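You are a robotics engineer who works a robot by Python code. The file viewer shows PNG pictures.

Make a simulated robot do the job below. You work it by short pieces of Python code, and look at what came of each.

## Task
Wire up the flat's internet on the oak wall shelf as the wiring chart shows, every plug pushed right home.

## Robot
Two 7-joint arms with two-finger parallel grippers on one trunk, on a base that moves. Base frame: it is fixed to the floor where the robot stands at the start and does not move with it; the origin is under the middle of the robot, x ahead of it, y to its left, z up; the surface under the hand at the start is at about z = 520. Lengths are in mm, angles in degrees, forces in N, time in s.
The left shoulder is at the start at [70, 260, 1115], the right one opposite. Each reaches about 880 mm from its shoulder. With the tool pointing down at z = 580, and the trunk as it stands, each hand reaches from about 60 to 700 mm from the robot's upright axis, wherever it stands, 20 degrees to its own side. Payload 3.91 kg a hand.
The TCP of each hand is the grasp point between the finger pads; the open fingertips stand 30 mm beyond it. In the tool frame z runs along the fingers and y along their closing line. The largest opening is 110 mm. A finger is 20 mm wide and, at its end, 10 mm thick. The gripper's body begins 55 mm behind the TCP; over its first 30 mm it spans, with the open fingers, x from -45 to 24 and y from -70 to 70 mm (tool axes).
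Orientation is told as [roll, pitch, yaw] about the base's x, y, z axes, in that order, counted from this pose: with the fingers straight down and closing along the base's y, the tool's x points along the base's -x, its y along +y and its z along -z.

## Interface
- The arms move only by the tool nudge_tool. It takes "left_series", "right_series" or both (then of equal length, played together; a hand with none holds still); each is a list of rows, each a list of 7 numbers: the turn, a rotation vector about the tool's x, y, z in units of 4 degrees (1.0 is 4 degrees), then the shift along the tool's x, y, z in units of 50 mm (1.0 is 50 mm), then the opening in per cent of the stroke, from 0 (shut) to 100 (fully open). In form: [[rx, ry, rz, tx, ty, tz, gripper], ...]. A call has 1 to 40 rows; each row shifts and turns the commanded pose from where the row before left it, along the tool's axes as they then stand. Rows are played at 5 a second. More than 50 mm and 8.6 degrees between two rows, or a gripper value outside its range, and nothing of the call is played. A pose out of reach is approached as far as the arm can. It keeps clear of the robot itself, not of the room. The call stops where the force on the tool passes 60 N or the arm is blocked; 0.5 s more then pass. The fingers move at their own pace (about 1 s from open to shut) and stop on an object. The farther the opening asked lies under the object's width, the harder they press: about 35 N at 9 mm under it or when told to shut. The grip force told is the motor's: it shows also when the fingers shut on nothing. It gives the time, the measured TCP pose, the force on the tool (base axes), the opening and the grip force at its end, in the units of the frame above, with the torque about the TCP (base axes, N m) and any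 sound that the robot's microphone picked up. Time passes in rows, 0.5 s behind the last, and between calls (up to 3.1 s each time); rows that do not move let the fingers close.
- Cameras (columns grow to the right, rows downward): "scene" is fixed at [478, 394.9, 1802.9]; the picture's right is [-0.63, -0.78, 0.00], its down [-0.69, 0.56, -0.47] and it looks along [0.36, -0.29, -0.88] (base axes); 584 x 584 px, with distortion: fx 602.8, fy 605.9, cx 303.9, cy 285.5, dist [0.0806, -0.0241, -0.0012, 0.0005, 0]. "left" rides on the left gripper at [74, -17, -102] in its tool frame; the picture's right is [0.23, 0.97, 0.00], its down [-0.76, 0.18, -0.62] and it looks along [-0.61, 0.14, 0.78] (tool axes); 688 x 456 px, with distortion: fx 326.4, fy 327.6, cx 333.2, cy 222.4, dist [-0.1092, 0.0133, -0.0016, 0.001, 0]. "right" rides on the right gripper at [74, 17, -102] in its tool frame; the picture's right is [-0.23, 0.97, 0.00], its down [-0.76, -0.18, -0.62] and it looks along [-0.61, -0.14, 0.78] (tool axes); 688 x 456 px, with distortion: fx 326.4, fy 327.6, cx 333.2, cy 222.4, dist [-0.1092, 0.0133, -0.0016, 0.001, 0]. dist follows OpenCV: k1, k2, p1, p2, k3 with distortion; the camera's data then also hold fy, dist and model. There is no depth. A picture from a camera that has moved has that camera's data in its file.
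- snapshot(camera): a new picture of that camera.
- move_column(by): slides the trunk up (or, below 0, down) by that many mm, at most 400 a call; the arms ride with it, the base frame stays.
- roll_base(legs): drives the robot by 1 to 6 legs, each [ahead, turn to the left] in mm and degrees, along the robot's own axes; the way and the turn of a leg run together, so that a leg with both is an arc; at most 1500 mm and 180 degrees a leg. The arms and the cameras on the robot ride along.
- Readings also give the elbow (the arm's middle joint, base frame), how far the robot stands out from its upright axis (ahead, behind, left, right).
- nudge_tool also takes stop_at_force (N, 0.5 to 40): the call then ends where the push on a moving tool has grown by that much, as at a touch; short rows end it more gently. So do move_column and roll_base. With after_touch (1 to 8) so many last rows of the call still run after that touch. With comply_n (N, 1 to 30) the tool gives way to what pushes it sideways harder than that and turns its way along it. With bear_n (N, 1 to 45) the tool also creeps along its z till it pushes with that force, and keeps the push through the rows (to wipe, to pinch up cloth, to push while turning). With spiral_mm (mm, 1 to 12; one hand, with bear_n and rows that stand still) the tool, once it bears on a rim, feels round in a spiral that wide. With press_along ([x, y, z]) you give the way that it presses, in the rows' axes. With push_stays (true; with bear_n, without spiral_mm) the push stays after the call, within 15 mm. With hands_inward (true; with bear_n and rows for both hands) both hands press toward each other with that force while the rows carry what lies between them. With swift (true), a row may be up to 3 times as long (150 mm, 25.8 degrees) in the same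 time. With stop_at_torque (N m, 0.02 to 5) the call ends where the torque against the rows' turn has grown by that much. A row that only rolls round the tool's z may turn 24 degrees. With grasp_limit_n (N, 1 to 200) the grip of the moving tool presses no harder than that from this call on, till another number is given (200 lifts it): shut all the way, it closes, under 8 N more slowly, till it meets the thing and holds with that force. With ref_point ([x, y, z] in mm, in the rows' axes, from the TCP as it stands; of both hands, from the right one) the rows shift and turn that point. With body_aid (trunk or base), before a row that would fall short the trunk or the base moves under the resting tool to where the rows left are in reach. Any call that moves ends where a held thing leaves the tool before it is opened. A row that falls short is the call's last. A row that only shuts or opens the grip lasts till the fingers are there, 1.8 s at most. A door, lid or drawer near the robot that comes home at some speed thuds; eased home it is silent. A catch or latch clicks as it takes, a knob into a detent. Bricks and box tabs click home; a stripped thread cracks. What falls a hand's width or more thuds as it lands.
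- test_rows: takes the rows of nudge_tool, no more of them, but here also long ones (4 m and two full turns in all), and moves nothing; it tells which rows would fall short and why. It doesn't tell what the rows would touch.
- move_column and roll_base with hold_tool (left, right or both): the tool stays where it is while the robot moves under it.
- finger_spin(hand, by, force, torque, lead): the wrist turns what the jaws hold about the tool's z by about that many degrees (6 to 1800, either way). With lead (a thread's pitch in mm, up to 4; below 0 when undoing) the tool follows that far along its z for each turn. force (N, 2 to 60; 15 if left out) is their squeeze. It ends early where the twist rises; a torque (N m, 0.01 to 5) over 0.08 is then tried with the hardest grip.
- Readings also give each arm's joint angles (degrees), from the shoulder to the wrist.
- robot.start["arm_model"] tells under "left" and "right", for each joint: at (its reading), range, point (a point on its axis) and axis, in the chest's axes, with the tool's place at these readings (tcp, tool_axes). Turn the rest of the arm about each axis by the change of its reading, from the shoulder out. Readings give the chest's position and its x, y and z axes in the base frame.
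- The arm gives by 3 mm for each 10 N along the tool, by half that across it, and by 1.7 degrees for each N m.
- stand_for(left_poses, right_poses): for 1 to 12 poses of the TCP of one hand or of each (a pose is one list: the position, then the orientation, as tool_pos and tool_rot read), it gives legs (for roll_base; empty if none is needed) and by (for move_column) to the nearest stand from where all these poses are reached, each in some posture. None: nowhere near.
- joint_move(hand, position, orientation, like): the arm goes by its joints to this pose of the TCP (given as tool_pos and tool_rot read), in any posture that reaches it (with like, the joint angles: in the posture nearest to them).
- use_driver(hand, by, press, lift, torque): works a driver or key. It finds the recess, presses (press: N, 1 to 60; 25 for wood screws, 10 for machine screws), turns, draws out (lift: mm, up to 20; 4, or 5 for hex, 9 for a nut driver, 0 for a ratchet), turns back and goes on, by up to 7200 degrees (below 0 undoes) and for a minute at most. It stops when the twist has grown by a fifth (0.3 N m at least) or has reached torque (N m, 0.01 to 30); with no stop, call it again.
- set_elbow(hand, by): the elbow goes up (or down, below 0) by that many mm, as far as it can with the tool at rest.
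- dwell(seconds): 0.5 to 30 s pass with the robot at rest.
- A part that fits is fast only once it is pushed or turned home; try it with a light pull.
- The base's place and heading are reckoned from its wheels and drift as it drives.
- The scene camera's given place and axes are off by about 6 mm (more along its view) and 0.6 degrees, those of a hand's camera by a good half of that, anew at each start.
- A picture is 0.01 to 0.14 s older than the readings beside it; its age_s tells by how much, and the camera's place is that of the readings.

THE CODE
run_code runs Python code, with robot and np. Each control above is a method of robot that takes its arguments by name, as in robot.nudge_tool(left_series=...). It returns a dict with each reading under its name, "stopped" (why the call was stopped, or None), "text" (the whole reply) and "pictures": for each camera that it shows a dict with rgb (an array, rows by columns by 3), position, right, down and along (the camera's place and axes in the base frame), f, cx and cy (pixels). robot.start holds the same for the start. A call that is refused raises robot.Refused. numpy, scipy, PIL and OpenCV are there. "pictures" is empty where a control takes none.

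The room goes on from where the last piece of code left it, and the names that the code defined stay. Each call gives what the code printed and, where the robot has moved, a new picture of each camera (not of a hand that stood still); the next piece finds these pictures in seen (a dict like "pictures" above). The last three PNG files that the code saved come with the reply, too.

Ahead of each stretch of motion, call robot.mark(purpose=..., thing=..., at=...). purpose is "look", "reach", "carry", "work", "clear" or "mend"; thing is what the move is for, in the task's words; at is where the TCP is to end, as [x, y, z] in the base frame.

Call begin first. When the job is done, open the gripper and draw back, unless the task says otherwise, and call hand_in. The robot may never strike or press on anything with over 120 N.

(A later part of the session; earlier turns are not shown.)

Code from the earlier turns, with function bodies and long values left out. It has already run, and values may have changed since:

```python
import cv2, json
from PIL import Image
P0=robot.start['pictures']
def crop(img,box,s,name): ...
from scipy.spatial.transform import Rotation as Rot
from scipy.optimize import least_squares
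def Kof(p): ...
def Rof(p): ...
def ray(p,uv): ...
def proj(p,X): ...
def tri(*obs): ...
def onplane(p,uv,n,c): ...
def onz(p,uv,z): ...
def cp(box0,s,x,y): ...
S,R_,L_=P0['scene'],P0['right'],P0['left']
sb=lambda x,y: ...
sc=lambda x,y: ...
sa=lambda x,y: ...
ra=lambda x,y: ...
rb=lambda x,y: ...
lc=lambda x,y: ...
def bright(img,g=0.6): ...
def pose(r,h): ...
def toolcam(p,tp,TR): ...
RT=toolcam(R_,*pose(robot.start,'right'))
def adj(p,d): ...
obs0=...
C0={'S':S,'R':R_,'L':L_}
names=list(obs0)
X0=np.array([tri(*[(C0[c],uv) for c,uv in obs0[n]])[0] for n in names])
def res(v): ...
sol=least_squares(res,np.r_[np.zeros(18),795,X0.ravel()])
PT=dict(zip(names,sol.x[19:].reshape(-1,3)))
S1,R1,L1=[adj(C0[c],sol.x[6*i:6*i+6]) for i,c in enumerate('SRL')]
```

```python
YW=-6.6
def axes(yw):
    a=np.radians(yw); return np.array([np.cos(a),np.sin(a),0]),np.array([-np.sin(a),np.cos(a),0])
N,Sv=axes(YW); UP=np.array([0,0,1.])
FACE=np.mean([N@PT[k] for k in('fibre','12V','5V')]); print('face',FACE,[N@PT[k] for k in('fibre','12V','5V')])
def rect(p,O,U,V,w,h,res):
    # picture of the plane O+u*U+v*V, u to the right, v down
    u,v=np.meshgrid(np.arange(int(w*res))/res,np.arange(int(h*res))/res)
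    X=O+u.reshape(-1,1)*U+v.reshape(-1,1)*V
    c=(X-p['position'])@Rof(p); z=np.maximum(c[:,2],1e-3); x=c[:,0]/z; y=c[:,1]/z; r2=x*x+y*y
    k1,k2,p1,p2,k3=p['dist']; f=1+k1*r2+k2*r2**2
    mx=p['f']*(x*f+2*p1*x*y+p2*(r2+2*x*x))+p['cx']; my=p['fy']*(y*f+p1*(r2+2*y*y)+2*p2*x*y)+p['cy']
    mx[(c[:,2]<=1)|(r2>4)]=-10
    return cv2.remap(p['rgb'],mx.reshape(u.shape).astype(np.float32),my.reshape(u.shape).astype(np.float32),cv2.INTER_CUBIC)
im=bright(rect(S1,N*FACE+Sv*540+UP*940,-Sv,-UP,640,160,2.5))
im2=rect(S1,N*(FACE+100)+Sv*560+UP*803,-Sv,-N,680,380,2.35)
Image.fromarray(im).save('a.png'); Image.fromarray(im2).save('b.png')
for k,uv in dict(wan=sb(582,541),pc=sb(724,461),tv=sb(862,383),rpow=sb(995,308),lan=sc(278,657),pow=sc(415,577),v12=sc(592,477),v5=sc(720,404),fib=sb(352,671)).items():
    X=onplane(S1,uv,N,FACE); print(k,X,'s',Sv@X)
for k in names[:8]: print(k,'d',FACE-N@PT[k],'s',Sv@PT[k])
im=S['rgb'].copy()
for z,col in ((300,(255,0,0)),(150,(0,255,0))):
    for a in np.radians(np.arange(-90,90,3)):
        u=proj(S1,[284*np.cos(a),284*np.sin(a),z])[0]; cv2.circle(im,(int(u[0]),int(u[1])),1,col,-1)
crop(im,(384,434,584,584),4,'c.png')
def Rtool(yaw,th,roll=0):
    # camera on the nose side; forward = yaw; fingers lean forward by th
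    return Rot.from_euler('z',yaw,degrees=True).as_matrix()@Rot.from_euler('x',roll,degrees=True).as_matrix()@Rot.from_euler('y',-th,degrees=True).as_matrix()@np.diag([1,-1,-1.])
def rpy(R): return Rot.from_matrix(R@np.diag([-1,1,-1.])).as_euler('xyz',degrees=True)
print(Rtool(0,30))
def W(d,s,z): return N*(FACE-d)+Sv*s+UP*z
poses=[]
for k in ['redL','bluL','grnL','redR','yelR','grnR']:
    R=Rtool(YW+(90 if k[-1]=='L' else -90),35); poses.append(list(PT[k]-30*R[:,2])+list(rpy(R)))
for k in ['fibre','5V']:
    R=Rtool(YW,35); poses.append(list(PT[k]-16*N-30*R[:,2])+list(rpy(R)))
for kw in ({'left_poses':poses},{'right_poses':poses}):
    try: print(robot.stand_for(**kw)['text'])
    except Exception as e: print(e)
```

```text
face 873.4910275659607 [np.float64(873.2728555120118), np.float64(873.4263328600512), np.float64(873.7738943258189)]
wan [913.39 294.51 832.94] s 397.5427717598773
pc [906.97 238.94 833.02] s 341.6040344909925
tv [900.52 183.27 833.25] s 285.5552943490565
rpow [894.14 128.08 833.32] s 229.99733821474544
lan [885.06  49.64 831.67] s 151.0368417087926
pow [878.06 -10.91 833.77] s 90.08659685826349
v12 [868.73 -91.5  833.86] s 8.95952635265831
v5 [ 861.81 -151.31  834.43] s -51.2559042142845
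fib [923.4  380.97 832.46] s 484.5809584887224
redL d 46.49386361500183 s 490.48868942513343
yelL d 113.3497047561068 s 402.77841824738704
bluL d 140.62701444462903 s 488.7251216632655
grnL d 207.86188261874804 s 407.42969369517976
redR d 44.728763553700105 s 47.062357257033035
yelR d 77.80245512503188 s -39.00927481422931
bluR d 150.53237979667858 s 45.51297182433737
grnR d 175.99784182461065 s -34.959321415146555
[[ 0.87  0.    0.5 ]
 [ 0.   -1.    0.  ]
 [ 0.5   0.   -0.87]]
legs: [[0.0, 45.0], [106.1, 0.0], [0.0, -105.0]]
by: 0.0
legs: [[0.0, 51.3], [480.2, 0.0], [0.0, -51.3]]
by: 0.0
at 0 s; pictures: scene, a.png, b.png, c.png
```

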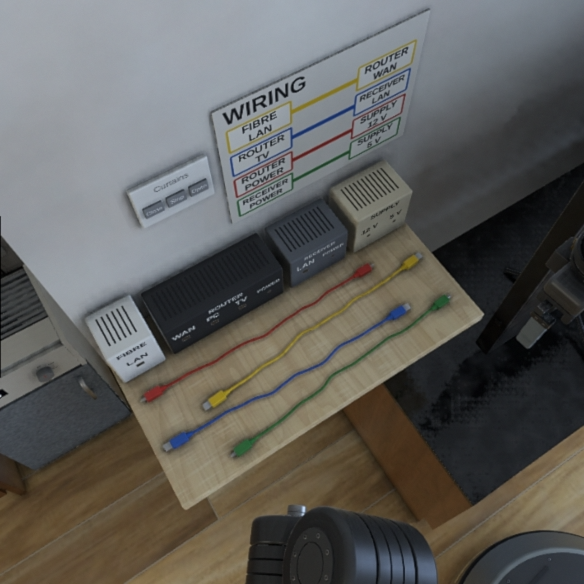

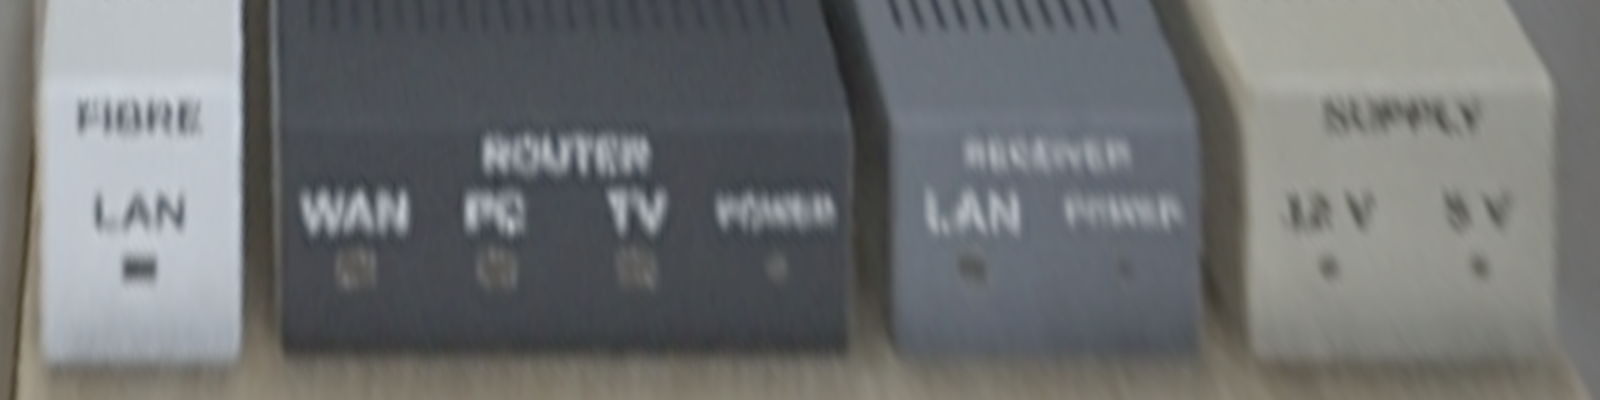

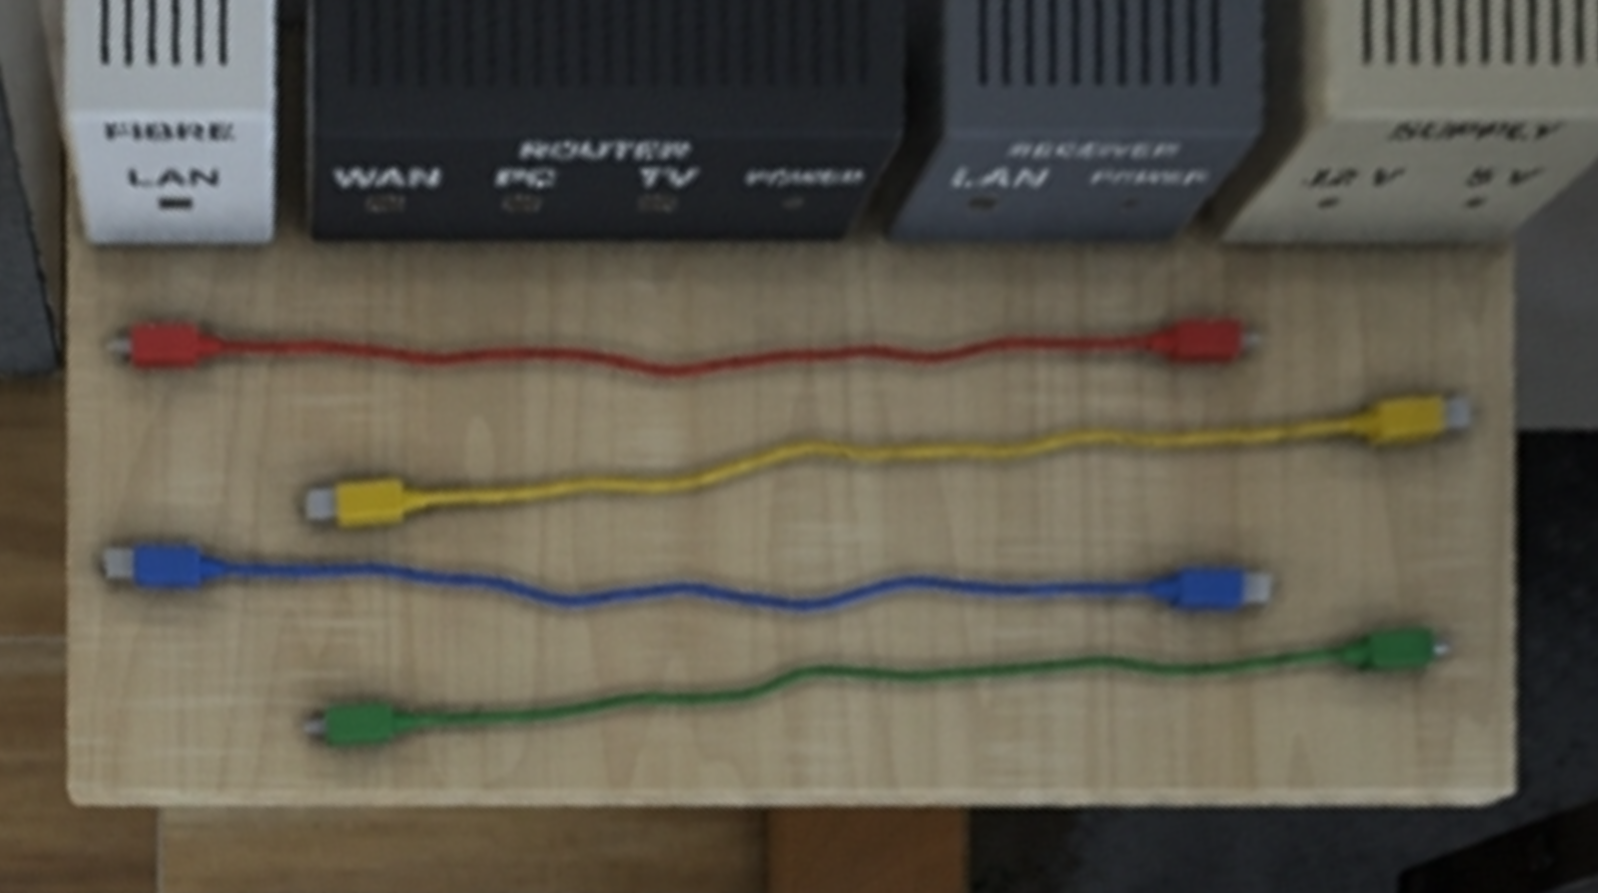

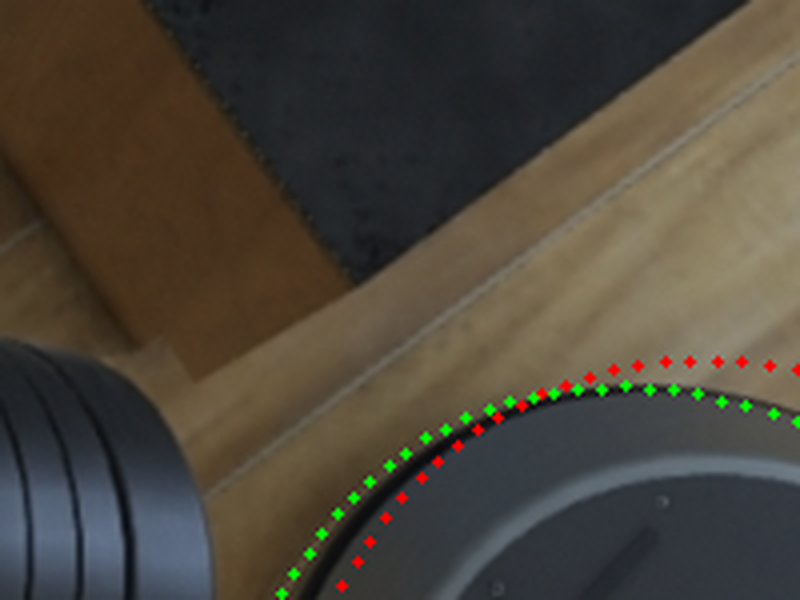

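```python
AM=robot.start['arm_model']
def fk(h,q,full=False):
    m=AM[h]; R=np.eye(3); t=np.zeros(3); pts=[]; axs=[]
    for i in range(7):
        p=np.array(m['point'][i]); a=np.array(m['axis'][i]); a=a/np.linalg.norm(a)
        pts.append(R@p+t); axs.append(R@a)
        Ri=cv2.Rodrigues(a*np.radians(q[i]-m['at'][i]))[0]
        t=R@(p-Ri@p)+t; R=R@Ri
    P=R@np.array(m['tcp'])+t; TR=R@np.array(m['tool_axes']).T
    return (P,TR,np.array(pts),np.array(axs)) if full else (P,TR)
def chest(x,y,hd,z=1114.6): return np.array([x,y,z]),Rot.from_euler('z',hd,degrees=True).as_matrix()
def ik(h,P,TR,ch,q0,w=1.0):
    c,CR=ch; Pl=CR.T@(P-c); Rl=CR.T@TR; rg=np.array(AM[h]['range']); mid=rg.mean(1); half=(rg[:,1]-rg[:,0])/2
    def f(q):
        p,R=fk(h,q); return np.r_[p-Pl,np.degrees(cv2.Rodrigues(R@Rl.T)[0].ravel())*3,w*((q-mid)/half)**3]
    s=least_squares(f,np.clip(q0,rg[:,0]+.1,rg[:,1]-.1),bounds=(rg[:,0],rg[:,1]),max_nfev=60)
    q=s.x; pts=fk(h,q,True)[2]@CR.T+c
    return q,np.linalg.norm(s.fun[:6]),np.min(np.minimum(q-rg[:,0],rg[:,1]-q)),pts
TH=30
SOCK=dict(fib=484.6,wan=397.5,tv=285.6,rpow=230,lan=151,pow=90.1,v12=9,v5=-51.3)
def allposes():
    out={}
    for k in ['redL','bluL','grnL','redR','yelR','grnR']:
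        R=Rtool(YW+(90 if k[-1]=='L' else -90),TH); out[k]=(PT[k]-30*R[:,2],R)
    for k in ['fib','tv','v5']:
        R=Rtool(YW,TH); out[k]=(W(14,SOCK[k],834)-30*R[:,2],R)
    return out
for h,st in [('left',(130,190,-45,1114.6)),('left',(150,220,-55,1114.6)),('left',(150,220,-55,1200)),('right',(310,380,-6,1114.6)),('right',(310,380,-6,1200))]:
    print(h,st)
    for k,(P,R) in allposes().items():
        best=None
        for q0 in ([100,40,-100,70,0,50,0],[100,40,-100,70,0,50,-90],[100,40,-100,70,0,50,90]):
            r=ik(h,P,R,chest(*st),np.array(q0,float))
            sc_=r[1]-r[2]*0.01
            if best is None or sc_<best[0]: best=(sc_,r)
        q,e,m,pts=best[1]; print('  ',k,q.round(0),'err %.1f marg %.0f'%(e,m),'elbow',pts[3].round(0))
```

```text
left (130, 190, -45, 1114.6)
   redL [ 113.   59. -145.   83.  -83.    0.   58.] err 0.0 marg 1 elbow [ 730.  401. 1176.]
   bluL [ 119.   66. -147.  108.  -84.   -4.   76.] err 20.1 marg 0 elbow [ 717.  448. 1175.]
   grnL [ 117.   51. -147.  125.  -81.    2.  103.] err 0.0 marg 0 elbow [ 730.  360. 1207.]
   redR [  91.   47. -104.   78.  -48.   13. -106.] err 0.0 marg 36 elbow [ 742.  308. 1112.]
   yelR [  92.   36. -108.   76.  -45.   11.  -97.] err 0.0 marg 39 elbow [ 733.  237. 1118.]
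   grnR [  92.   39. -105.   99.  -47.   -4.  -84.] err 0.0 marg 37 elbow [ 737.  258. 1116.]
   fib [ 31.  97. -43. 107. -57. -20. -42.] err 0.0 marg 27 elbow [ 634.  588. 1150.]
   tv [ 106.   65. -116.  108.  -71.  -27.  -11.] err 0.0 marg 13 elbow [ 726.  428. 1153.]
   v5 [  97.   11. -116.   54.  -70.  -10.   -6.] err 0.0 marg 14 elbow [ 660.   90. 1148.]
left (150, 220, -55, 1114.6)
   redL [-45. 125.  -9. 100. -59.   9.  73.] err 0.0 marg 21 elbow [ 757.  351. 1245.]
   bluL [-37. 124. -13. 122. -60.  -1.  88.] err 0.0 marg 22 elbow [ 748.  372. 1262.]
   grnL [-50. 132.   6. 135. -62.  -1. 112.] err 0.0 marg 9 elbow [ 755.  293. 1256.]
   redR [  91.   61. -104.   90.  -48.    7. -100.] err 0.0 marg 36 elbow [ 783.  321. 1112.]
   yelR [  94.   49. -109.   87.  -44.    4.  -91.] err 0.0 marg 38 elbow [ 776.  243. 1122.]
   grnR [  95.   49. -110.  108.  -44.   -9.  -77.] err 0.0 marg 36 elbow [ 776.  245. 1128.]
   fib [ 60. 110. -78. 116. -53. -22. -38.] err 0.0 marg 28 elbow [ 652.  593. 1171.]
   tv [ 110.   77. -118.  117.  -79.  -30.   -3.] err 0.0 marg 5 elbow [ 763.  430. 1140.]
   v5 [ 102.   22. -123.   69.  -70.  -10.    7.] err 0.0 marg 14 elbow [ 703.   86. 1172.]
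left (150, 220, -55, 1200)
   redL [  95.   74. -129.   87.  -82.  -11.   64.] err 0.0 marg 2 elbow [ 769.  414. 1192.]
   bluL [ 104.   78. -141.  111.  -84.  -15.   84.] err 0.0 marg 0 elbow [ 761.  439. 1200.]
   grnL [ 100.   62. -142.  125.  -79.  -11.  111.] err 0.0 marg 5 elbow [ 782.  336. 1209.]
   redR [  80.   58. -104.   84.  -38.    5. -105.] err 0.0 marg 43 elbow [ 780.  305. 1153.]
   yelR [  79.   47. -101.   80.  -41.    1.  -99.] err 0.0 marg 43 elbow [ 770.  235. 1141.]
   grnR [ 73.  49. -94. 100. -45. -16. -90.] err 0.0 marg 39 elbow [ 769.  251. 1121.]
   fib [ 63. 105. -97. 111. -36. -28. -44.] err 0.0 marg 33 elbow [ 674.  577. 1227.]
   tv [ 79.  77. -98. 111. -68. -39. -10.] err 0.0 marg 16 elbow [ 764.  426. 1173.]
   v5 [  89.   22. -115.   62.  -68.  -19.    1.] err 0.0 marg 16 elbow [ 705.   83. 1183.]
right (310, 380, -6, 1114.6)
   redL [  88.    8.  -98.   79.  -53.    8. -106.] err 0.0 marg 31 elbow [ 726.   53. 1095.]
   bluL [  91.   11. -103.  103.  -47.   -3.  -90.] err 0.0 marg 34 elbow [ 722.   30. 1113.]
   grnL [  90.   24. -102.  124.  -50.  -11.  -85.] err 0.0 marg 20 elbow [ 695.  -49. 1105.]
   redR [ 108.   17. -140.   89.  -74.    7.   66.] err 0.0 marg 7 elbow [ 698.  -14. 1205.]
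   yelR [ 110.   30. -141.   96.  -75.   -2.   61.] err 0.0 marg 6 elbow [ 657.  -94. 1206.]
   grnR [ 114.   35. -145.  121.  -75.   -8.   79.] err 0.0 marg 2 elbow [ 633. -118. 1224.]
   fib [ 103.  -13. -114.   81.  -68.  -13.    6.] err 0.0 marg 10 elbow [ 718.  190. 1184.]
   tv [ 106.   16. -118.  108.  -63.  -23.    1.] err 0.0 marg 21 elbow [ 703.   -2. 1202.]
   v5 [ 91.  67. -96. 102. -60. -17. -59.] err 0.0 marg 24 elbow [ 493. -239. 1114.]
right (310, 380, -6, 1200)
   redL [  80.    6. -102.   72.  -47.    6. -113.] err 0.0 marg 29 elbow [ 722.   66. 1127.]
   bluL [  76.   11.  -98.   95.  -50.  -10. -103.] err 0.0 marg 34 elbow [ 710.   31. 1104.]
   grnL [  76.   24. -102.  116.  -48.  -18.  -98.] err 0.0 marg 28 elbow [ 682.  -50. 1106.]
   redR [  95.   17. -136.   81.  -74.   -1.   64.] err 0.0 marg 10 elbow [ 709.  -16. 1212.]
   yelR [  96.   31. -135.   88.  -74.  -10.   59.] err 0.0 marg 10 elbow [ 668.  -96. 1214.]
   grnR [  99.   35. -141.  112.  -74.  -17.   77.] err 0.0 marg 6 elbow [ 650. -120. 1228.]
   fib [  88.  -12. -109.   73.  -69.  -27.   -3.] err 0.0 marg 11 elbow [ 725.  183. 1175.]
   tv [  91.   17. -114.  102.  -63.  -33.   -7.] err 0.0 marg 21 elbow [ 711.  -11. 1196.]
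   v5 [  83.   65. -103.   98.  -45.  -21.  -63.] err 0.0 marg 39 elbow [ 502. -234. 1170.]
at 0 s; pictures: none, as the robot has not moved
```

```python
import time
def ik2(h,P,TR,ch,q0,it=40):
    c,CR=ch; Pl=CR.T@(P-c); Rl=CR.T@TR; rg=np.array(AM[h]['range']); mid=rg.mean(1); half=(rg[:,1]-rg[:,0])/2
    q=np.array(q0,float)
    for i in range(it):
        p,R,pts,ax=fk(h,q,True)
        e=np.r_[Pl-p,200*cv2.Rodrigues(Rl@R.T)[0].ravel()]
        J=np.r_[np.cross(ax,p-pts).T,200*ax.T]*np.pi/180
        Ji=J.T@np.linalg.inv(J@J.T+0.01*np.eye(6))
        g=-12*((q-mid)/half)**5*(i<it-4)
        dq=Ji@e+(np.eye(7)-Ji@J)@g
        dq*=min(1,20/np.abs(dq).max()); q=np.clip(q+dq,rg[:,0],rg[:,1])
    p,R,pts,ax=fk(h,q,True)
    return q,np.linalg.norm(np.r_[Pl-p,200*cv2.Rodrigues(Rl@R.T)[0].ravel()]),np.min(np.minimum(q-rg[:,0],rg[:,1]-q)),pts@CR.T+c
AP=allposes(); t=time.time(); out=[]
for h,sts in (('right',[(x,y,hd,z) for x,y in((260,340),(300,370),(350,380),(380,450)) for hd in(10,-6,-25) for z in(1115,1200,1280,1350)]),
              ('left',[(x,y,hd,z) for x,y in((110,150),(150,220),(200,290)) for hd in(-35,-50,-65) for z in(1115,1200,1280,1350)])):
    for st in sts:
        ms=[];es=[]
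        for k,(P,R) in AP.items():
            j7=(-90 if k[-1]=='L' else 70 if k[-1]=='R' else 0)*(1 if h=='right' else -1)
            q,e,m,pts=ik2(h,P,R,chest(*st),[90,35,-110,90,-55,-10,j7],25); ms.append(m if e<2 else -e); es.append(pts[3])
        out.append((min(ms),h,st,np.round(ms),np.round(es[-1])))
out.sort(key=lambda o:-o[0])
for o in out[:22]: print(o)
print(time.time()-t)
```

```text
(np.float64(24.818488368263772), 'left', (110, 150, -65, 1350), array([33., 37., 25., 50., 51., 52., 35., 48., 32.]), array([ 709.,   73., 1219.]))
(np.float64(14.607150874756343), 'left', (150, 220, -65, 1350), array([25., 26., 15., 51., 52., 53., 39., 45., 28.]), array([ 712.,   76., 1211.]))
(np.float64(12.066812827879119), 'left', (110, 150, -65, 1280), array([25., 28., 15., 52., 53., 41., 12., 41., 21.]), array([ 727.,   81., 1197.]))
(np.float64(11.965420023405358), 'right', (380, 450, 10, 1350), array([48., 37., 26., 12., 20., 22., 13., 31., 48.]), array([ 592., -157., 1298.]))
(np.float64(11.018637563164333), 'left', (110, 150, -50, 1350), array([20., 18., 11., 45., 47., 51., 48., 53., 34.]), array([ 647.,   73., 1202.]))
(np.float64(10.17056300751834), 'right', (380, 450, -6, 1350), array([39., 45., 35., 10., 15., 12., 22., 39., 51.]), array([ 526., -166., 1245.]))
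(np.float64(9.765510651152411), 'left', (200, 290, -65, 1350), array([17., 16., 10., 52., 52., 54., 39., 40., 26.]), array([ 702.,   79., 1204.]))
(np.float64(9.473888910625433), 'right', (300, 370, 10, 1350), array([44., 49., 38.,  9., 13., 10., 23., 33., 51.]), array([ 561., -214., 1266.]))
(np.float64(8.95981215787097), 'right', (260, 340, 10, 1350), array([35., 43., 46.,  9., 12.,  9., 24., 34., 52.]), array([ 551., -226., 1252.]))
(np.float64(8.891908239327094), 'right', (350, 380, 10, 1350), array([48., 46., 31.,  9., 13., 10., 15., 30., 47.]), array([ 584., -218., 1281.]))
(np.float64(8.362271260500503), 'right', (380, 450, -25, 1350), array([ 9., 22., 38., 14., 17., 11.,  8., 35., 49.]), array([ 500., -127., 1211.]))
(np.float64(8.296949990467283), 'right', (300, 370, -6, 1350), array([16., 28., 44.,  9., 11.,  8., 11., 36., 51.]), array([ 518., -208., 1223.]))
(np.float64(8.291366502687808), 'left', (150, 220, -50, 1350), array([14., 12.,  8., 47., 46., 51., 50., 44., 17.]), array([ 619.,   73., 1190.]))
(np.float64(7.657647962764699), 'right', (350, 380, -6, 1350), array([26., 33., 42.,  8., 10.,  8., 15., 32., 52.]), array([ 528., -220., 1231.]))
(np.float64(6.2841827085240425), 'right', (380, 450, -25, 1280), array([14., 24., 35.,  6.,  9.,  8.,  7., 28., 47.]), array([ 486., -149., 1184.]))
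(np.float64(5.767437879004206), 'right', (380, 450, 10, 1280), array([42., 26., 14.,  6., 10.,  9., 10., 20., 44.]), array([ 557., -169., 1274.]))
(np.float64(5.760976469318791), 'left', (150, 220, -65, 1280), array([16., 16.,  6., 53., 52., 44., 22., 35., 18.]), array([ 734.,   80., 1193.]))
(np.float64(5.527712318189515), 'right', (380, 450, -6, 1280), array([40., 38., 24.,  7.,  8.,  6., 13., 23., 51.]), array([ 506., -181., 1214.]))
(np.float64(5.475800478164814), 'right', (300, 370, -6, 1280), array([23., 31., 38.,  5.,  7.,  6., 11., 23., 48.]), array([ 508., -227., 1193.]))
(np.float64(4.865721231997696), 'left', (200, 290, -65, 1280), array([ 8.,  7.,  5., 53., 49., 49., 29., 24., 16.]), array([ 731.,   82., 1187.]))
(np.float64(4.828340568772148), 'right', (350, 380, -6, 1280), array([30., 35., 31.,  6.,  7.,  5., 13., 19., 47.]), array([ 515., -236., 1201.]))
(np.float64(4.503988410261314), 'right', (260, 340, 10, 1280), array([41., 41., 35.,  6.,  7.,  5., 17., 21., 48.]), array([ 534., -244., 1222.]))
18.691418170928955
at 0 s; pictures: none, as the robot has not moved
```

```python
out=[]
for st in [(x,y,hd,z) for x,y in((90,80),(100,120),(110,150),(90,170),(130,190)) for hd in(-60,-70,-80) for z in(1300,1340,1380)]:
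    ms=[];es=[];qs=[]
    for k,(P,R) in AP.items():
        j7=(90 if k[-1]=='L' else -90 if k[-1]=='R' else 0)
        q,e,m,pts=ik2('left',P,R,chest(*st),[70,70,-100,90,-45,-20,j7],30); ms.append(m if e<2 else -e); es.append(pts[3]); qs.append(q)
    out.append((round(min(ms)),st,np.round(ms),np.round(np.array(qs)[:,3])))
out.sort(key=lambda o:-o[0])
for o in out[:14]: print(o)
st=out[0][1]
for k,(P,R) in AP.items():
    j7=(90 if k[-1]=='L' else -90 if k[-1]=='R' else 0)
    q,e,m,pts=ik2('left',P,R,chest(*st),[70,70,-100,90,-45,-20,j7],30); print(k,q.round(),pts[3].round())
def drive(legs,x=3,y=2.6,h=0):
    tr=[]
    for a,t in legs:
        for i in range(50):
            h+=t/100; x+=a/50*np.cos(np.radians(h)); y+=a/50*np.sin(np.radians(h)); h+=t/100; tr.append((x,y,h))
    tr=np.array(tr); return tr[-1],np.min(np.hypot(tr[:,0]-405,tr[:,1]-15))
print(drive([[0,55],[178,0],[0,-125]]),drive([[0,70],[170,-35],[0,-105]]))
```

```text
(40, (90, 170, -80, 1380), array([44., 52., 49., 56., 58., 56., 41., 52., 40.]), array([46., 74., 92., 61., 67., 88., 58., 85., 68.]))
(38, (100, 120, -70, 1380), array([44., 52., 40., 55., 57., 54., 49., 55., 38.]), array([46., 75., 93., 64., 69., 90., 62., 87., 70.]))
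(38, (110, 150, -80, 1380), array([50., 51., 49., 56., 58., 51., 38., 51., 40.]), array([52., 77., 95., 68., 74., 93., 60., 88., 75.]))
(36, (130, 190, -80, 1380), array([53., 52., 45., 57., 59., 51., 44., 51., 36.]), array([62., 84., 99., 71., 74., 93., 72., 93., 72.]))
(35, (90, 80, -70, 1340), array([48., 51., 46., 57., 58., 46., 44., 51., 35.]), array([50., 78., 97., 71., 78., 98., 59., 90., 81.]))
(35, (90, 80, -70, 1380), array([35., 53., 48., 55., 57., 53., 45., 53., 41.]), array([37., 70., 90., 63., 70., 91., 50., 83., 75.]))
(35, (110, 150, -70, 1380), array([41., 47., 35., 56., 57., 55., 49., 55., 36.]), array([52., 79., 95., 65., 69., 89., 70., 89., 66.]))
(34, (100, 120, -80, 1340), array([50., 48., 45., 55., 58., 44., 34., 46., 37.]), array([ 57.,  80.,  99.,  74.,  81., 100.,  58.,  91.,  84.]))
(34, (100, 120, -80, 1380), array([43., 50., 52., 55., 58., 51., 34., 50., 43.]), array([45., 73., 92., 65., 73., 93., 49., 84., 78.]))
(34, (110, 150, -80, 1340), array([51., 48., 42., 56., 59., 44., 37., 48., 34.]), array([ 62.,  85., 102.,  76.,  81., 100.,  67.,  95.,  82.]))
(34, (90, 170, -80, 1340), array([52., 49., 44., 57., 59., 48., 41., 49., 34.]), array([ 57.,  82., 100.,  70.,  75.,  96.,  66.,  91.,  74.]))
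(31, (100, 120, -70, 1340), array([43., 51., 38., 57., 59., 47., 46., 51., 31.]), array([ 57.,  83., 100.,  73.,  77.,  97.,  70.,  93.,  76.]))
(31, (90, 170, -70, 1380), array([38., 43., 31., 54., 56., 58., 50., 57., 38.]), array([43., 75., 91., 58., 61., 84., 68., 85., 57.]))
(29, (90, 80, -60, 1380), array([29., 40., 31., 51., 53., 56., 53., 58., 39.]), array([31., 69., 88., 58., 63., 86., 60., 83., 65.]))
redL [  1.  74. -95.  46. -27.  18.  65.] [ 707.  208. 1243.]
bluL [ -2.  80. -95.  74. -22.  -2.  74.] [ 719.  217. 1287.]
grnL [  8.  81. -93.  92. -35. -17.  82.] [ 724.  201. 1293.]
redR [  23.   75.  -91.   61.    7.   22. -103.] [ 718.  160. 1261.]
yelR [  32.   72.  -89.   67.   -4.   13. -105.] [ 716.  129. 1254.]
grnR [  27.   74.  -89.   88.    0.   -6. -105.] [ 719.  148. 1264.]
fib [ -25.   76. -101.   58.   39.  -17.   -4.] [ 703.  264. 1274.]
tv [  7.  87. -95.  85.   7. -26. -18.] [ 729.  209. 1331.]
v5 [ 48.  63. -86.  68. -44. -34. -17.] [ 701.   53. 1247.]
(array([105.1 , 148.41, -70.  ]), np.float64(328.237755684229)) (array([104.89, 135.38, -70.  ]), np.float64(323.3560645970461))
at 0 s; pictures: none, as the robot has not moved
```

```python
def brief(r,h='left'):
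    print('t',r['time_s'],'stopped',r['stopped'],'pos',r[h+'_tool_pos'],'rot',r[h+'_tool_rot'],'F',r[h+'_wrist_force'],'T',r[h+'_ft_torque'],'w',r[h+'_gripper_width'],'gf',r[h+'_gripper_force'],'q',r[h+'_joint angles'],'elb',r[h+'_elbow'])
robot.mark(purpose='reach',thing='stand at the wall shelf',at=[666,-258,1338])
r=robot.move_column(by=245); brief(r)
r=robot.roll_base(legs=[[0,40],[116,0],[0,-110]]); print(r['text'])
last=r
```

```text
t 3.5 stopped None pos [493.9, 390.7, 1338.1] rot [0.0, 0.0, 0.0] F [0.7, 0.2, 0.5] T [-0.03, 0.02, 0.01] w 109.8 gf 0.1 q [143.3, 40.3, -131.9, 97.1, -83.6, 37.2, 134.1] elb [267.8, 489.1, 1589.9]
time_s: 11.3
left_tool_pos: [628.7, -251.6, 1337.0]
left_tool_rot: [0.0, 0.0, -69.3]
left_wrist_force: [0.1, -0.1, -0.2]
left_ft_torque: [-0.02, 0.03, 0.03]
left_gripper_width: 109.8
left_gripper_force: 0.1
left_joint angles: [143.2, 40.3, -131.8, 96.9, -83.8, 37.2, 133.9]
left_elbow: [638.2, -10.7, 1591.5]
right_tool_pos: [203.2, -441.0, 1349.1]
right_tool_rot: [-0.1, 0.0, -69.2]
right_wrist_force: [0.2, -0.6, -0.1]
right_ft_torque: [-0.02, -0.03, 0.0]
right_gripper_width: 109.8
right_gripper_force: 0.1
right_joint angles: [148.4, -2.9, -143.9, 92.2, -29.6, 56.4, -172.4]
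right_elbow: [-14.4, -275.9, 1666.8]
trunk travel left (down, up): [-870.0, 70.0]
robot x, y, heading: [90.2, 69.2, -69.6]
stands out: [568.0, 284.0, 572.0, 324.0]
chest position: [88.9, 74.0, 1360.7]
chest axes: [[0.3539, -0.9353, -0.0001], [0.9353, 0.3539, -0.0005], [0.0005, 0.0001, 1.0]]
at 11 s; pictures: scene, right, left
```

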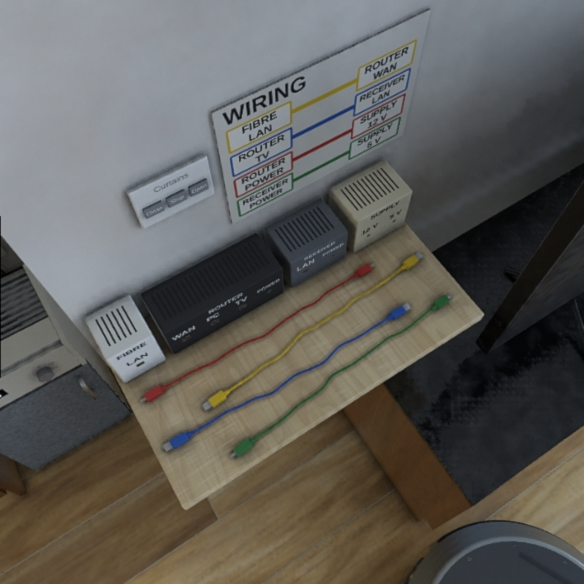

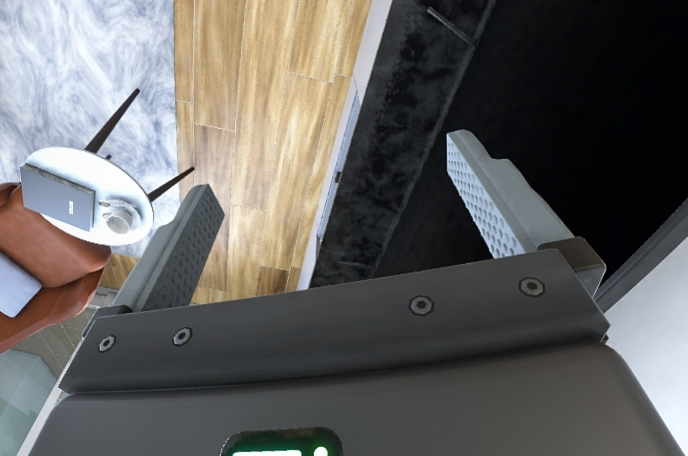

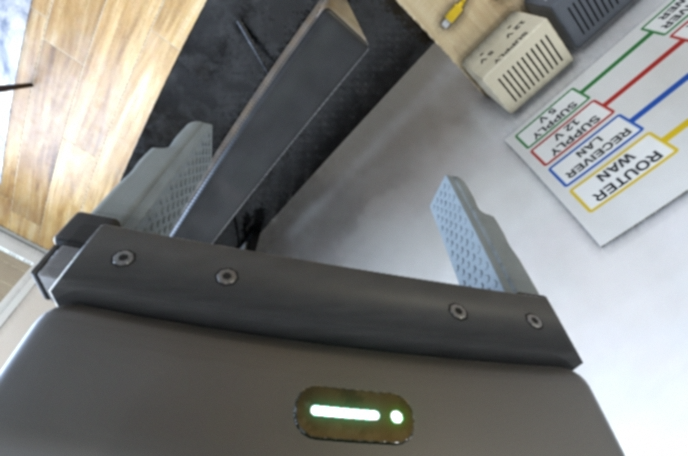

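```python
from scipy.spatial.transform import Slerp
from scipy.interpolate import CubicSpline, PchipInterpolator
Lp=seen['left']
print('tv top corner',onplane(Lp,(367,47),Sv,Sv@np.array([640,-228,0])),onplane(Lp,(328,2),Sv,Sv@np.array([609,-228,0])))
print('check 5V,12V,yelR',proj(Lp,[PT['5V'],PT['12V'],PT['yelR']]))
crop(Lp['rgb'],(400,0,688,160),4,'a.png')
def path(way,step=40,rstep=7,ease=True):
    # way: list of (P,R,grip mm); smooth curve through them, sampled into rows
    Ps=np.array([w[0] for w in way],float); Rs=Rot.from_matrix(np.array([w[1] for w in way])); G=np.array([w[2] for w in way],float)
    seg=[max(np.linalg.norm(Ps[i+1]-Ps[i])/step,np.degrees((Rs[i].inv()*Rs[i+1]).magnitude())/rstep,1e-3) for i in range(len(way)-1)]
    T=np.r_[0,np.cumsum(seg)]
    n=int(np.ceil(T[-1]))+(2 if ease else 0)
    w=np.ones(n)
    if ease and n>=4: w[0]=0.5; w[-1]=0.35; w[-2]=0.75
    ts=np.cumsum(w)/w.sum()*T[-1]; ts[-1]=T[-1]
    f=PchipInterpolator(T,Ps); sl=Slerp(T,Rs)
    return [(f(t),sl(t).as_matrix(),np.interp(t,T,G)) for t in ts]
def torows(P,R,pts):
    rows=[]
    for p,r_,g in pts:
        rows.append([float(v) for v in list(np.degrees(Rot.from_matrix(R.T@r_).as_rotvec())/4)+list(R.T@(p-P)/50)+[min(100,max(0,g/1.1))]]); P,R=p,r_
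    return rows
def plan(way,g0,step=36,rstep=7,ease=True,start=None):
    P,R=start if start is not None else pose(last,'left')
    for k in range(8):
        pts=path([(P,R,g0)]+way,step,rstep,ease); rows=torows(P,R,pts); a=np.array(rows)
        if np.linalg.norm(a[:,3:6],axis=1).max()<0.99 and np.linalg.norm(a[:,:3],axis=1).max()<2.13: return rows
        step*=0.9; rstep*=0.9
def tipP(tip,R): return np.array(tip,float)-30*R[:,2]
RL=Rtool(YW+90,TH)
P,R=pose(last,'left')
Rmid=Slerp([0,1],Rot.from_matrix([R,RL]))(0.35).as_matrix()
way=[(W(230,-10,1290),Rmid,95),(W(150,230,1060),RL,80),(tipP(W(80,450,890),RL),RL,72),(tipP(W(66,490,803),RL),RL,72)]
rows=plan(way,110); print(len(rows)); print(robot.test_rows(left_series=rows)['text'])
print(W(230,-10,1290),P)
```

```text
tv top corner [ 675.98 -232.16  924.42] [ 601.73 -227.16  713.87]
check 5V,12V,yelR [[473.73  63.26]
 [501.12  36.51]
 [446.55  22.22]]
27
left hand would fall short: row 5, 6, 7, 8, 9, 10, 11, 12, 13, 14, 15, 16, 17, 18, 19, 20, 21, 22, 23 (row 5: joint 3, 5 at its end (1 is at the shoulder); short by 19.0 mm and 2.0 degrees; another posture of the arm reaches the last pose; with body_aid the robot looks for a place from which the rows are in reach)
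[ 638.08  -83.89 1290.  ] [ 628.7 -251.6 1337. ]
at 11 s; pictures: scene, a.png
```

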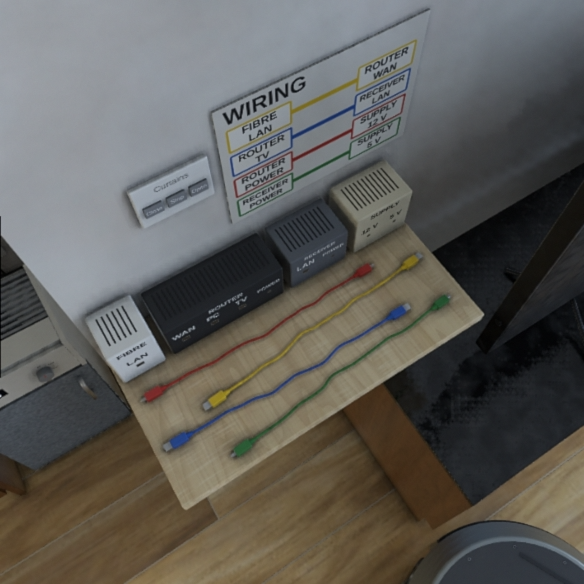

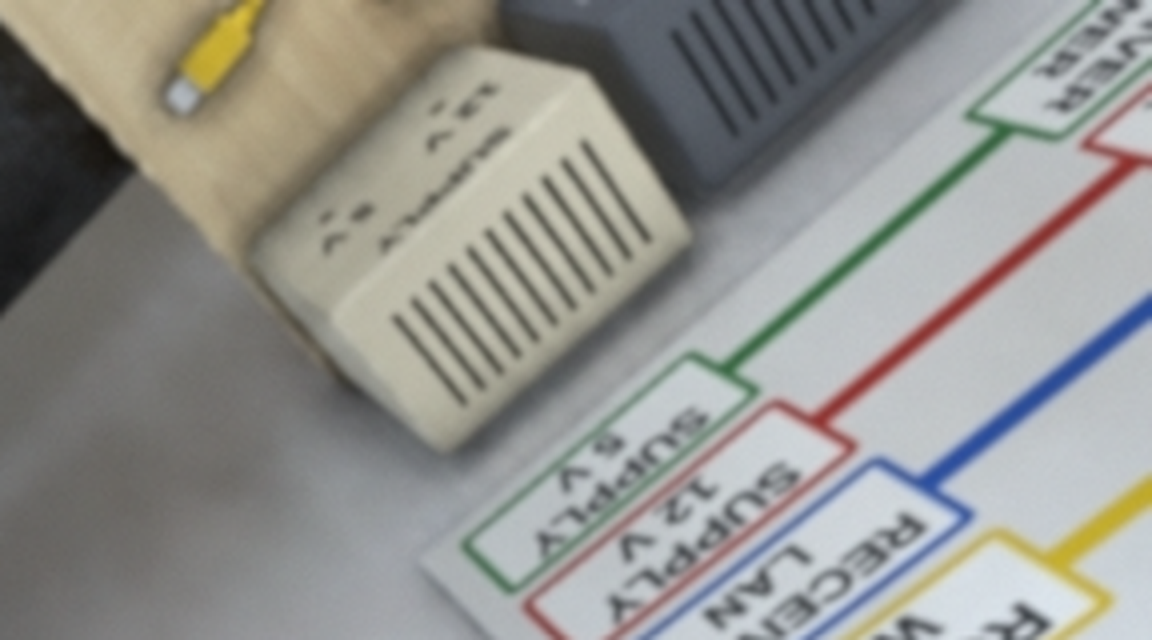

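```python
# shift of the room in the wheel frame, from the three points seen now
uvs=[(400+331/4-.5,215/4-.5),(400+441/4-.5,106/4-.5),(400+215/4-.5,55/4-.5)]
for k,uv in zip(['5V','12V','yelR'],uvs): print(k,onz(Lp,uv,PT[k][2])-PT[k])
print(onplane(Lp,(367,47),N,N@np.array([650,-228,0])),Lp['position'])
for nm,way in {
 'a':[(W(170,-10,1300),Rtool(105,0),100),(W(150,60,1120),Rtool(95,5),90),(W(130,230,980),Rtool(YW+90,20),80),(tipP(W(80,450,890),RL),RL,72),(tipP(W(66,490,803),RL),RL,72)],
 'b':[(W(170,-30,1300),Rtool(100,0),100),(W(150,20,1050),Rtool(85,0),90),(W(130,230,960),Rtool(YW+90,10),80),(tipP(W(80,450,890),RL),RL,72),(tipP(W(66,490,803),RL),RL,72)],
 'c':[(W(170,-10,1300),Rtool(100,0),100),(W(150,150,1100),Rtool(85,0),90),(W(130,330,980),Rtool(YW+90,10),80),(tipP(W(80,450,890),RL),RL,72),(tipP(W(66,490,803),RL),RL,72)]}.items():
    rows=plan(way,110); print(nm,len(rows)); print(robot.test_rows(left_series=rows)['text'])
```

```text
5V [-0.18 20.8   0.  ]
12V [-0.7  20.45  0.  ]
yelR [-0.47 17.31  0.  ]
[ 650.99 -219.44 1068.19] [ 586.5 -186.6 1439.2]
a 28
left hand would fall short: row 4, 5, 6, 7, 15, 16, 17, 18, 19, 20, 21, 22, 23 (row 4: joint 3, 5 at its end (1 is at the shoulder); short by 21.0 mm and 1.0 degrees; another posture of the arm reaches the last pose; with body_aid the robot looks for a place from which the rows are in reach)
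b 29
left hand would fall short: row 4, 5 (row 4: joint 3, 5 at its end (1 is at the shoulder); short by 21.0 mm and 1.0 degrees; another posture of the arm reaches the last pose; with body_aid the robot looks for a place from which the rows are in reach)
c 27
left hand would fall short: row 4, 5, 6, 7, 8, 9, 10, 11, 12, 13, 14, 15, 16, 17, 18, 19, 20, 21, 22, 23 (row 4: joint 3, 5 at its end (1 is at the shoulder); short by 13.0 mm and 1.0 degrees; another posture of the arm reaches the last pose; with body_aid the robot looks for a place from which the rows are in reach)
at 11 s; pictures: scene
```

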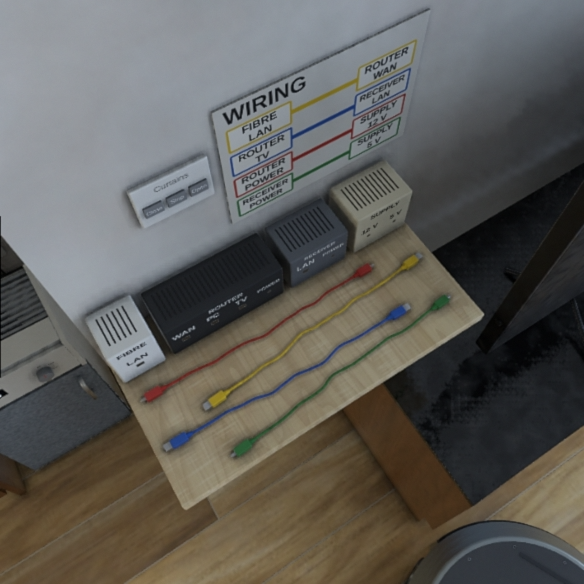

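```python
def W(d,s,z): return N*(FACE-d)+Sv*(s+SOFF)+UP*z
FACE0=FACE; SOFF=19.5; FACE=FACE0-2.7
W1=[(np.array([705,-120,1270.]),Rtool(102,0),110),(W(160,0,1120),Rtool(90,0),110),(W(165,60,985),Rtool(YW+90,8),110)]
W2=[(W(150,270,925),Rtool(YW+90,20),90)]
W3=[(tipP(W(85,465,865),RL),RL,72)]
rows=plan(W1+W2+W3+[(tipP(W(66,490,803),RL),RL,72)],110); print(len(rows)); print(robot.test_rows(left_series=rows)['text'])
print([w[0] for w in W1+W2+W3])
```

```text
29
left hand would fall short: row 5, 6 (row 5: joint 3, 5 at its end (1 is at the shoulder); short by 30.0 mm and 2.0 degrees; another posture of the arm reaches the last pose; with body_aid the robot looks for a place from which the rows are in reach)
[array([ 705., -120., 1270.]), array([ 708.32,  -62.33, 1120.  ]), array([710.25,  -2.15, 985.  ]), array([749.29, 204.74, 925.  ]), array([834.55, 376.07, 890.98])]
at 11 s; pictures: scene
```

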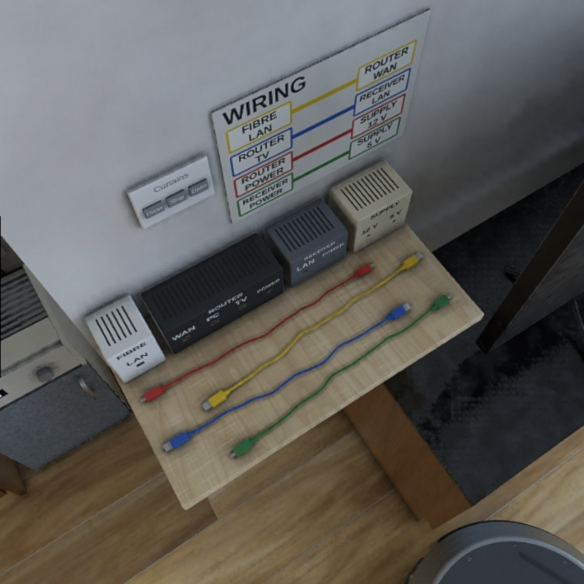

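```python
for x1,x2,th1,th2 in ((760,130,0,0),(740,140,-6,-3),(770,110,-6,-3),(730,150,-12,-6)):
    W1=[(np.array([x1,-135,1270.]),Rtool(102,th1),110),(W(x2,0,1120),Rtool(90,th2),110),(W(165,60,985),Rtool(YW+90,8),110)]
    rows=plan(W1+W2+W3+[(tipP(W(66,490,803),RL),RL,72)],110); print(x1,x2,th1,th2,len(rows),robot.test_rows(left_series=rows)['text'])
```

```text
760 130 0 0 30 left hand would fall short: row 4, 5, 6 (row 4: joint 3, 5 at its end (1 is at the shoulder); short by 13.0 mm and 1.0 degrees; another posture of the arm reaches the last pose; with body_aid the robot looks for a place from which the rows are in reach)
740 140 -6 -3 30 left hand would fall short: row 6, 7 (row 6: joint 3, 5 at its end (1 is at the shoulder); short by 27.0 mm and 2.0 degrees; another posture of the arm reaches the last pose; with body_aid the robot looks for a place from which the rows are in reach)
770 110 -6 -3 30 left hand would fall short: row 5, 6, 7 (row 5: joint 3, 5 at its end (1 is at the shoulder); short by 12.0 mm and 1.0 degrees; another posture of the arm reaches the last pose; with body_aid the robot looks for a place from which the rows are in reach)
730 150 -12 -6 29 left hand would fall short: row 6, 7 (row 6: joint 3, 5 at its end (1 is at the shoulder); short by 16.0 mm and 1.0 degrees; another posture of the arm reaches the last pose; with body_aid the robot looks for a place from which the rows are in reach)
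at 11 s; pictures: scene
```

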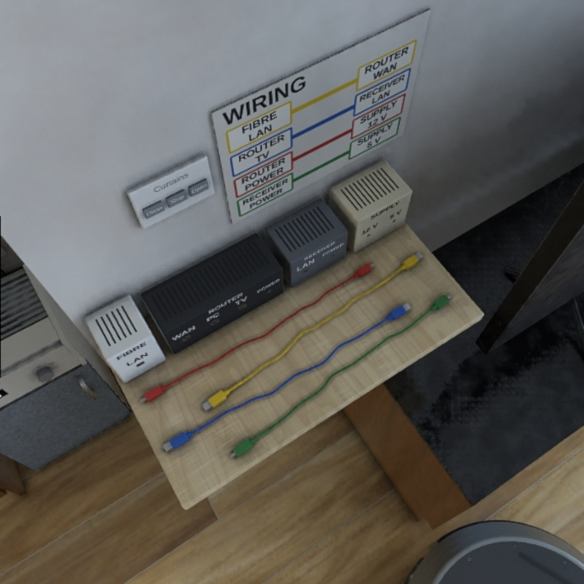

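```python
def chnow(r=None):
    r=r or last; return np.array(r['chest position']),np.array(r['chest axes']).T
CH=chnow(); q0=np.array(last['left_joint angles']); print(fk('left',q0)[0]@CH[1].T+CH[0],pose(last,'left')[0])
for P in (np.array([740,-130,1270.]),W(140,-10,1190),W(140,10,1100)):
    for th,ro in ((0,0),(-15,0),(0,15),(0,-15),(-15,15),(-25,0)):
        q,e,m,pts=ik2('left',P,Rtool(97,th,ro),CH,q0,60); print(P.round(),th,ro,q.round(),'%.1f %.0f'%(e,m))
```

```text
[ 628.42 -250.58 1338.24] [ 628.7 -251.6 1337. ]
[ 740. -130. 1270.] 0 0 [ 153.   60. -147.  101.  -84.   26.  103.] 19.9 0
[ 740. -130. 1270.] -15 0 [ 151.   77. -127.  109.  -84.   15.  106.] 50.8 0
[ 740. -130. 1270.] 0 15 [ 150.   61. -147.   90.  -84.   40.   92.] 31.1 0
[ 740. -130. 1270.] 0 -15 [ 154.   57. -147.  112.  -84.   14.  115.] 23.1 0
[ 740. -130. 1270.] -15 15 [ 148.   78. -127.   98.  -84.   27.   98.] 45.6 0
[ 740. -130. 1270.] -25 0 [130.  86. -97. 114. -84.   9. 106.] 59.9 0
[ 727.  -75. 1190.] 0 0 [ 147.   78. -135.  114.  -84.   13.  107.] 67.4 0
[ 727.  -75. 1190.] -15 0 [ 83.  92. -61. 121. -84.   7. 106.] 56.1 0
[ 727.  -75. 1190.] 0 15 [ 143.   79. -134.  102.  -84.   25.   95.] 65.0 0
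[ 727.  -75. 1190.] 0 -15 [ 151.   71. -147.  125.  -84.    2.  121.] 41.9 0
[ 727.  -75. 1190.] -15 15 [ 74.  92. -57. 109. -84.  20.  98.] 32.1 0
[ 727.  -75. 1190.] -25 0 [ 49. 105. -44. 125. -65.   6. 104.] 0.0 19
[ 729.  -55. 1100.] 0 0 [ 103.   86. -102.  114.  -84.    1.  105.] 36.9 0
[ 729.  -55. 1100.] -15 0 [ 62.  97. -67. 121. -70.  -2. 100.] 0.0 14
[ 729.  -55. 1100.] 0 15 [ 100.   86. -100.  102.  -84.   15.   92.] 26.5 0
[ 729.  -55. 1100.] 0 -15 [ 117.   82. -121.  125.  -84.  -12.  119.] 46.3 0
[ 729.  -55. 1100.] -15 15 [ 63.  97. -69. 110. -68.  15.  94.] 0.0 16
[ 729.  -55. 1100.] -25 0 [ 67. 104. -78. 124. -53.  -4.  95.] 0.0 20
at 11 s; pictures: none, as the robot has not moved
```

```python
for a in ((750,-150,1280,-10,120,-20,1170,-25,150,20,1050,-12),(760,-150,1280,-15,110,-30,1180,-30,150,10,1050,-15),(740,-160,1290,-20,130,-30,1180,-32,150,10,1060,-18),(770,-150,1270,0,110,-40,1170,-15,150,0,1050,-10)):
    W1=[(np.array(a[:3],float),Rtool(102,a[3]),110),(W(*a[4:7]),Rtool(94,a[7]),110),(W(*a[8:11]),Rtool(87,a[11]),110),(W(165,70,975),Rtool(YW+90,3),110)]
    rows=plan(W1+W2+W3+[(tipP(W(66,490,803),RL),RL,72)],110); print(a,len(rows),robot.test_rows(left_series=rows)['text'])
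```

```text
(750, -150, 1280, -10, 120, -20, 1170, -25, 150, 20, 1050, -12) 30 left hand would fall short: row 7, 8, 9, 10, 16, 17, 18, 19, 20, 21, 22, 23, 24, 25, 26, 27 (row 7: joint 3, 5 at its end (1 is at the shoulder); short by 19.0 mm and 2.0 degrees; another posture of the arm reaches the last pose; with body_aid the robot looks for a place from which the rows are in reach)
(760, -150, 1280, -15, 110, -30, 1180, -30, 150, 10, 1050, -15) 30 left hand would fall short: row 7, 8, 9, 10, 15, 16, 17, 18, 19, 20, 21, 22, 23, 24, 25, 26 (row 7: joint 3, 5 at its end (1 is at the shoulder); short by 10.0 mm and 2.0 degrees; another posture of the arm reaches the last pose; with body_aid the robot looks for a place from which the rows are in reach)
(740, -160, 1290, -20, 130, -30, 1180, -32, 150, 10, 1060, -18) 30 left hand would fall short: row 7, 8, 9, 10, 16, 17, 18, 19, 20, 21, 22, 23, 24, 25, 26 (row 7: joint 1, 3, 5 at its end (1 is at the shoulder); short by 28.0 mm and 3.0 degrees; another posture of the arm reaches the last pose; with body_aid the robot looks for a place from which the rows are in reach)
(770, -150, 1270, 0, 110, -40, 1170, -15, 150, 0, 1050, -10) 30 left hand would fall short: row 4, 5 (row 4: joint 3, 5 at its end (1 is at the shoulder); short by 13.0 mm and 1.0 degrees; another posture of the arm reaches the last pose; with body_aid the robot looks for a place from which the rows are in reach)
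at 11 s; pictures: scene
```

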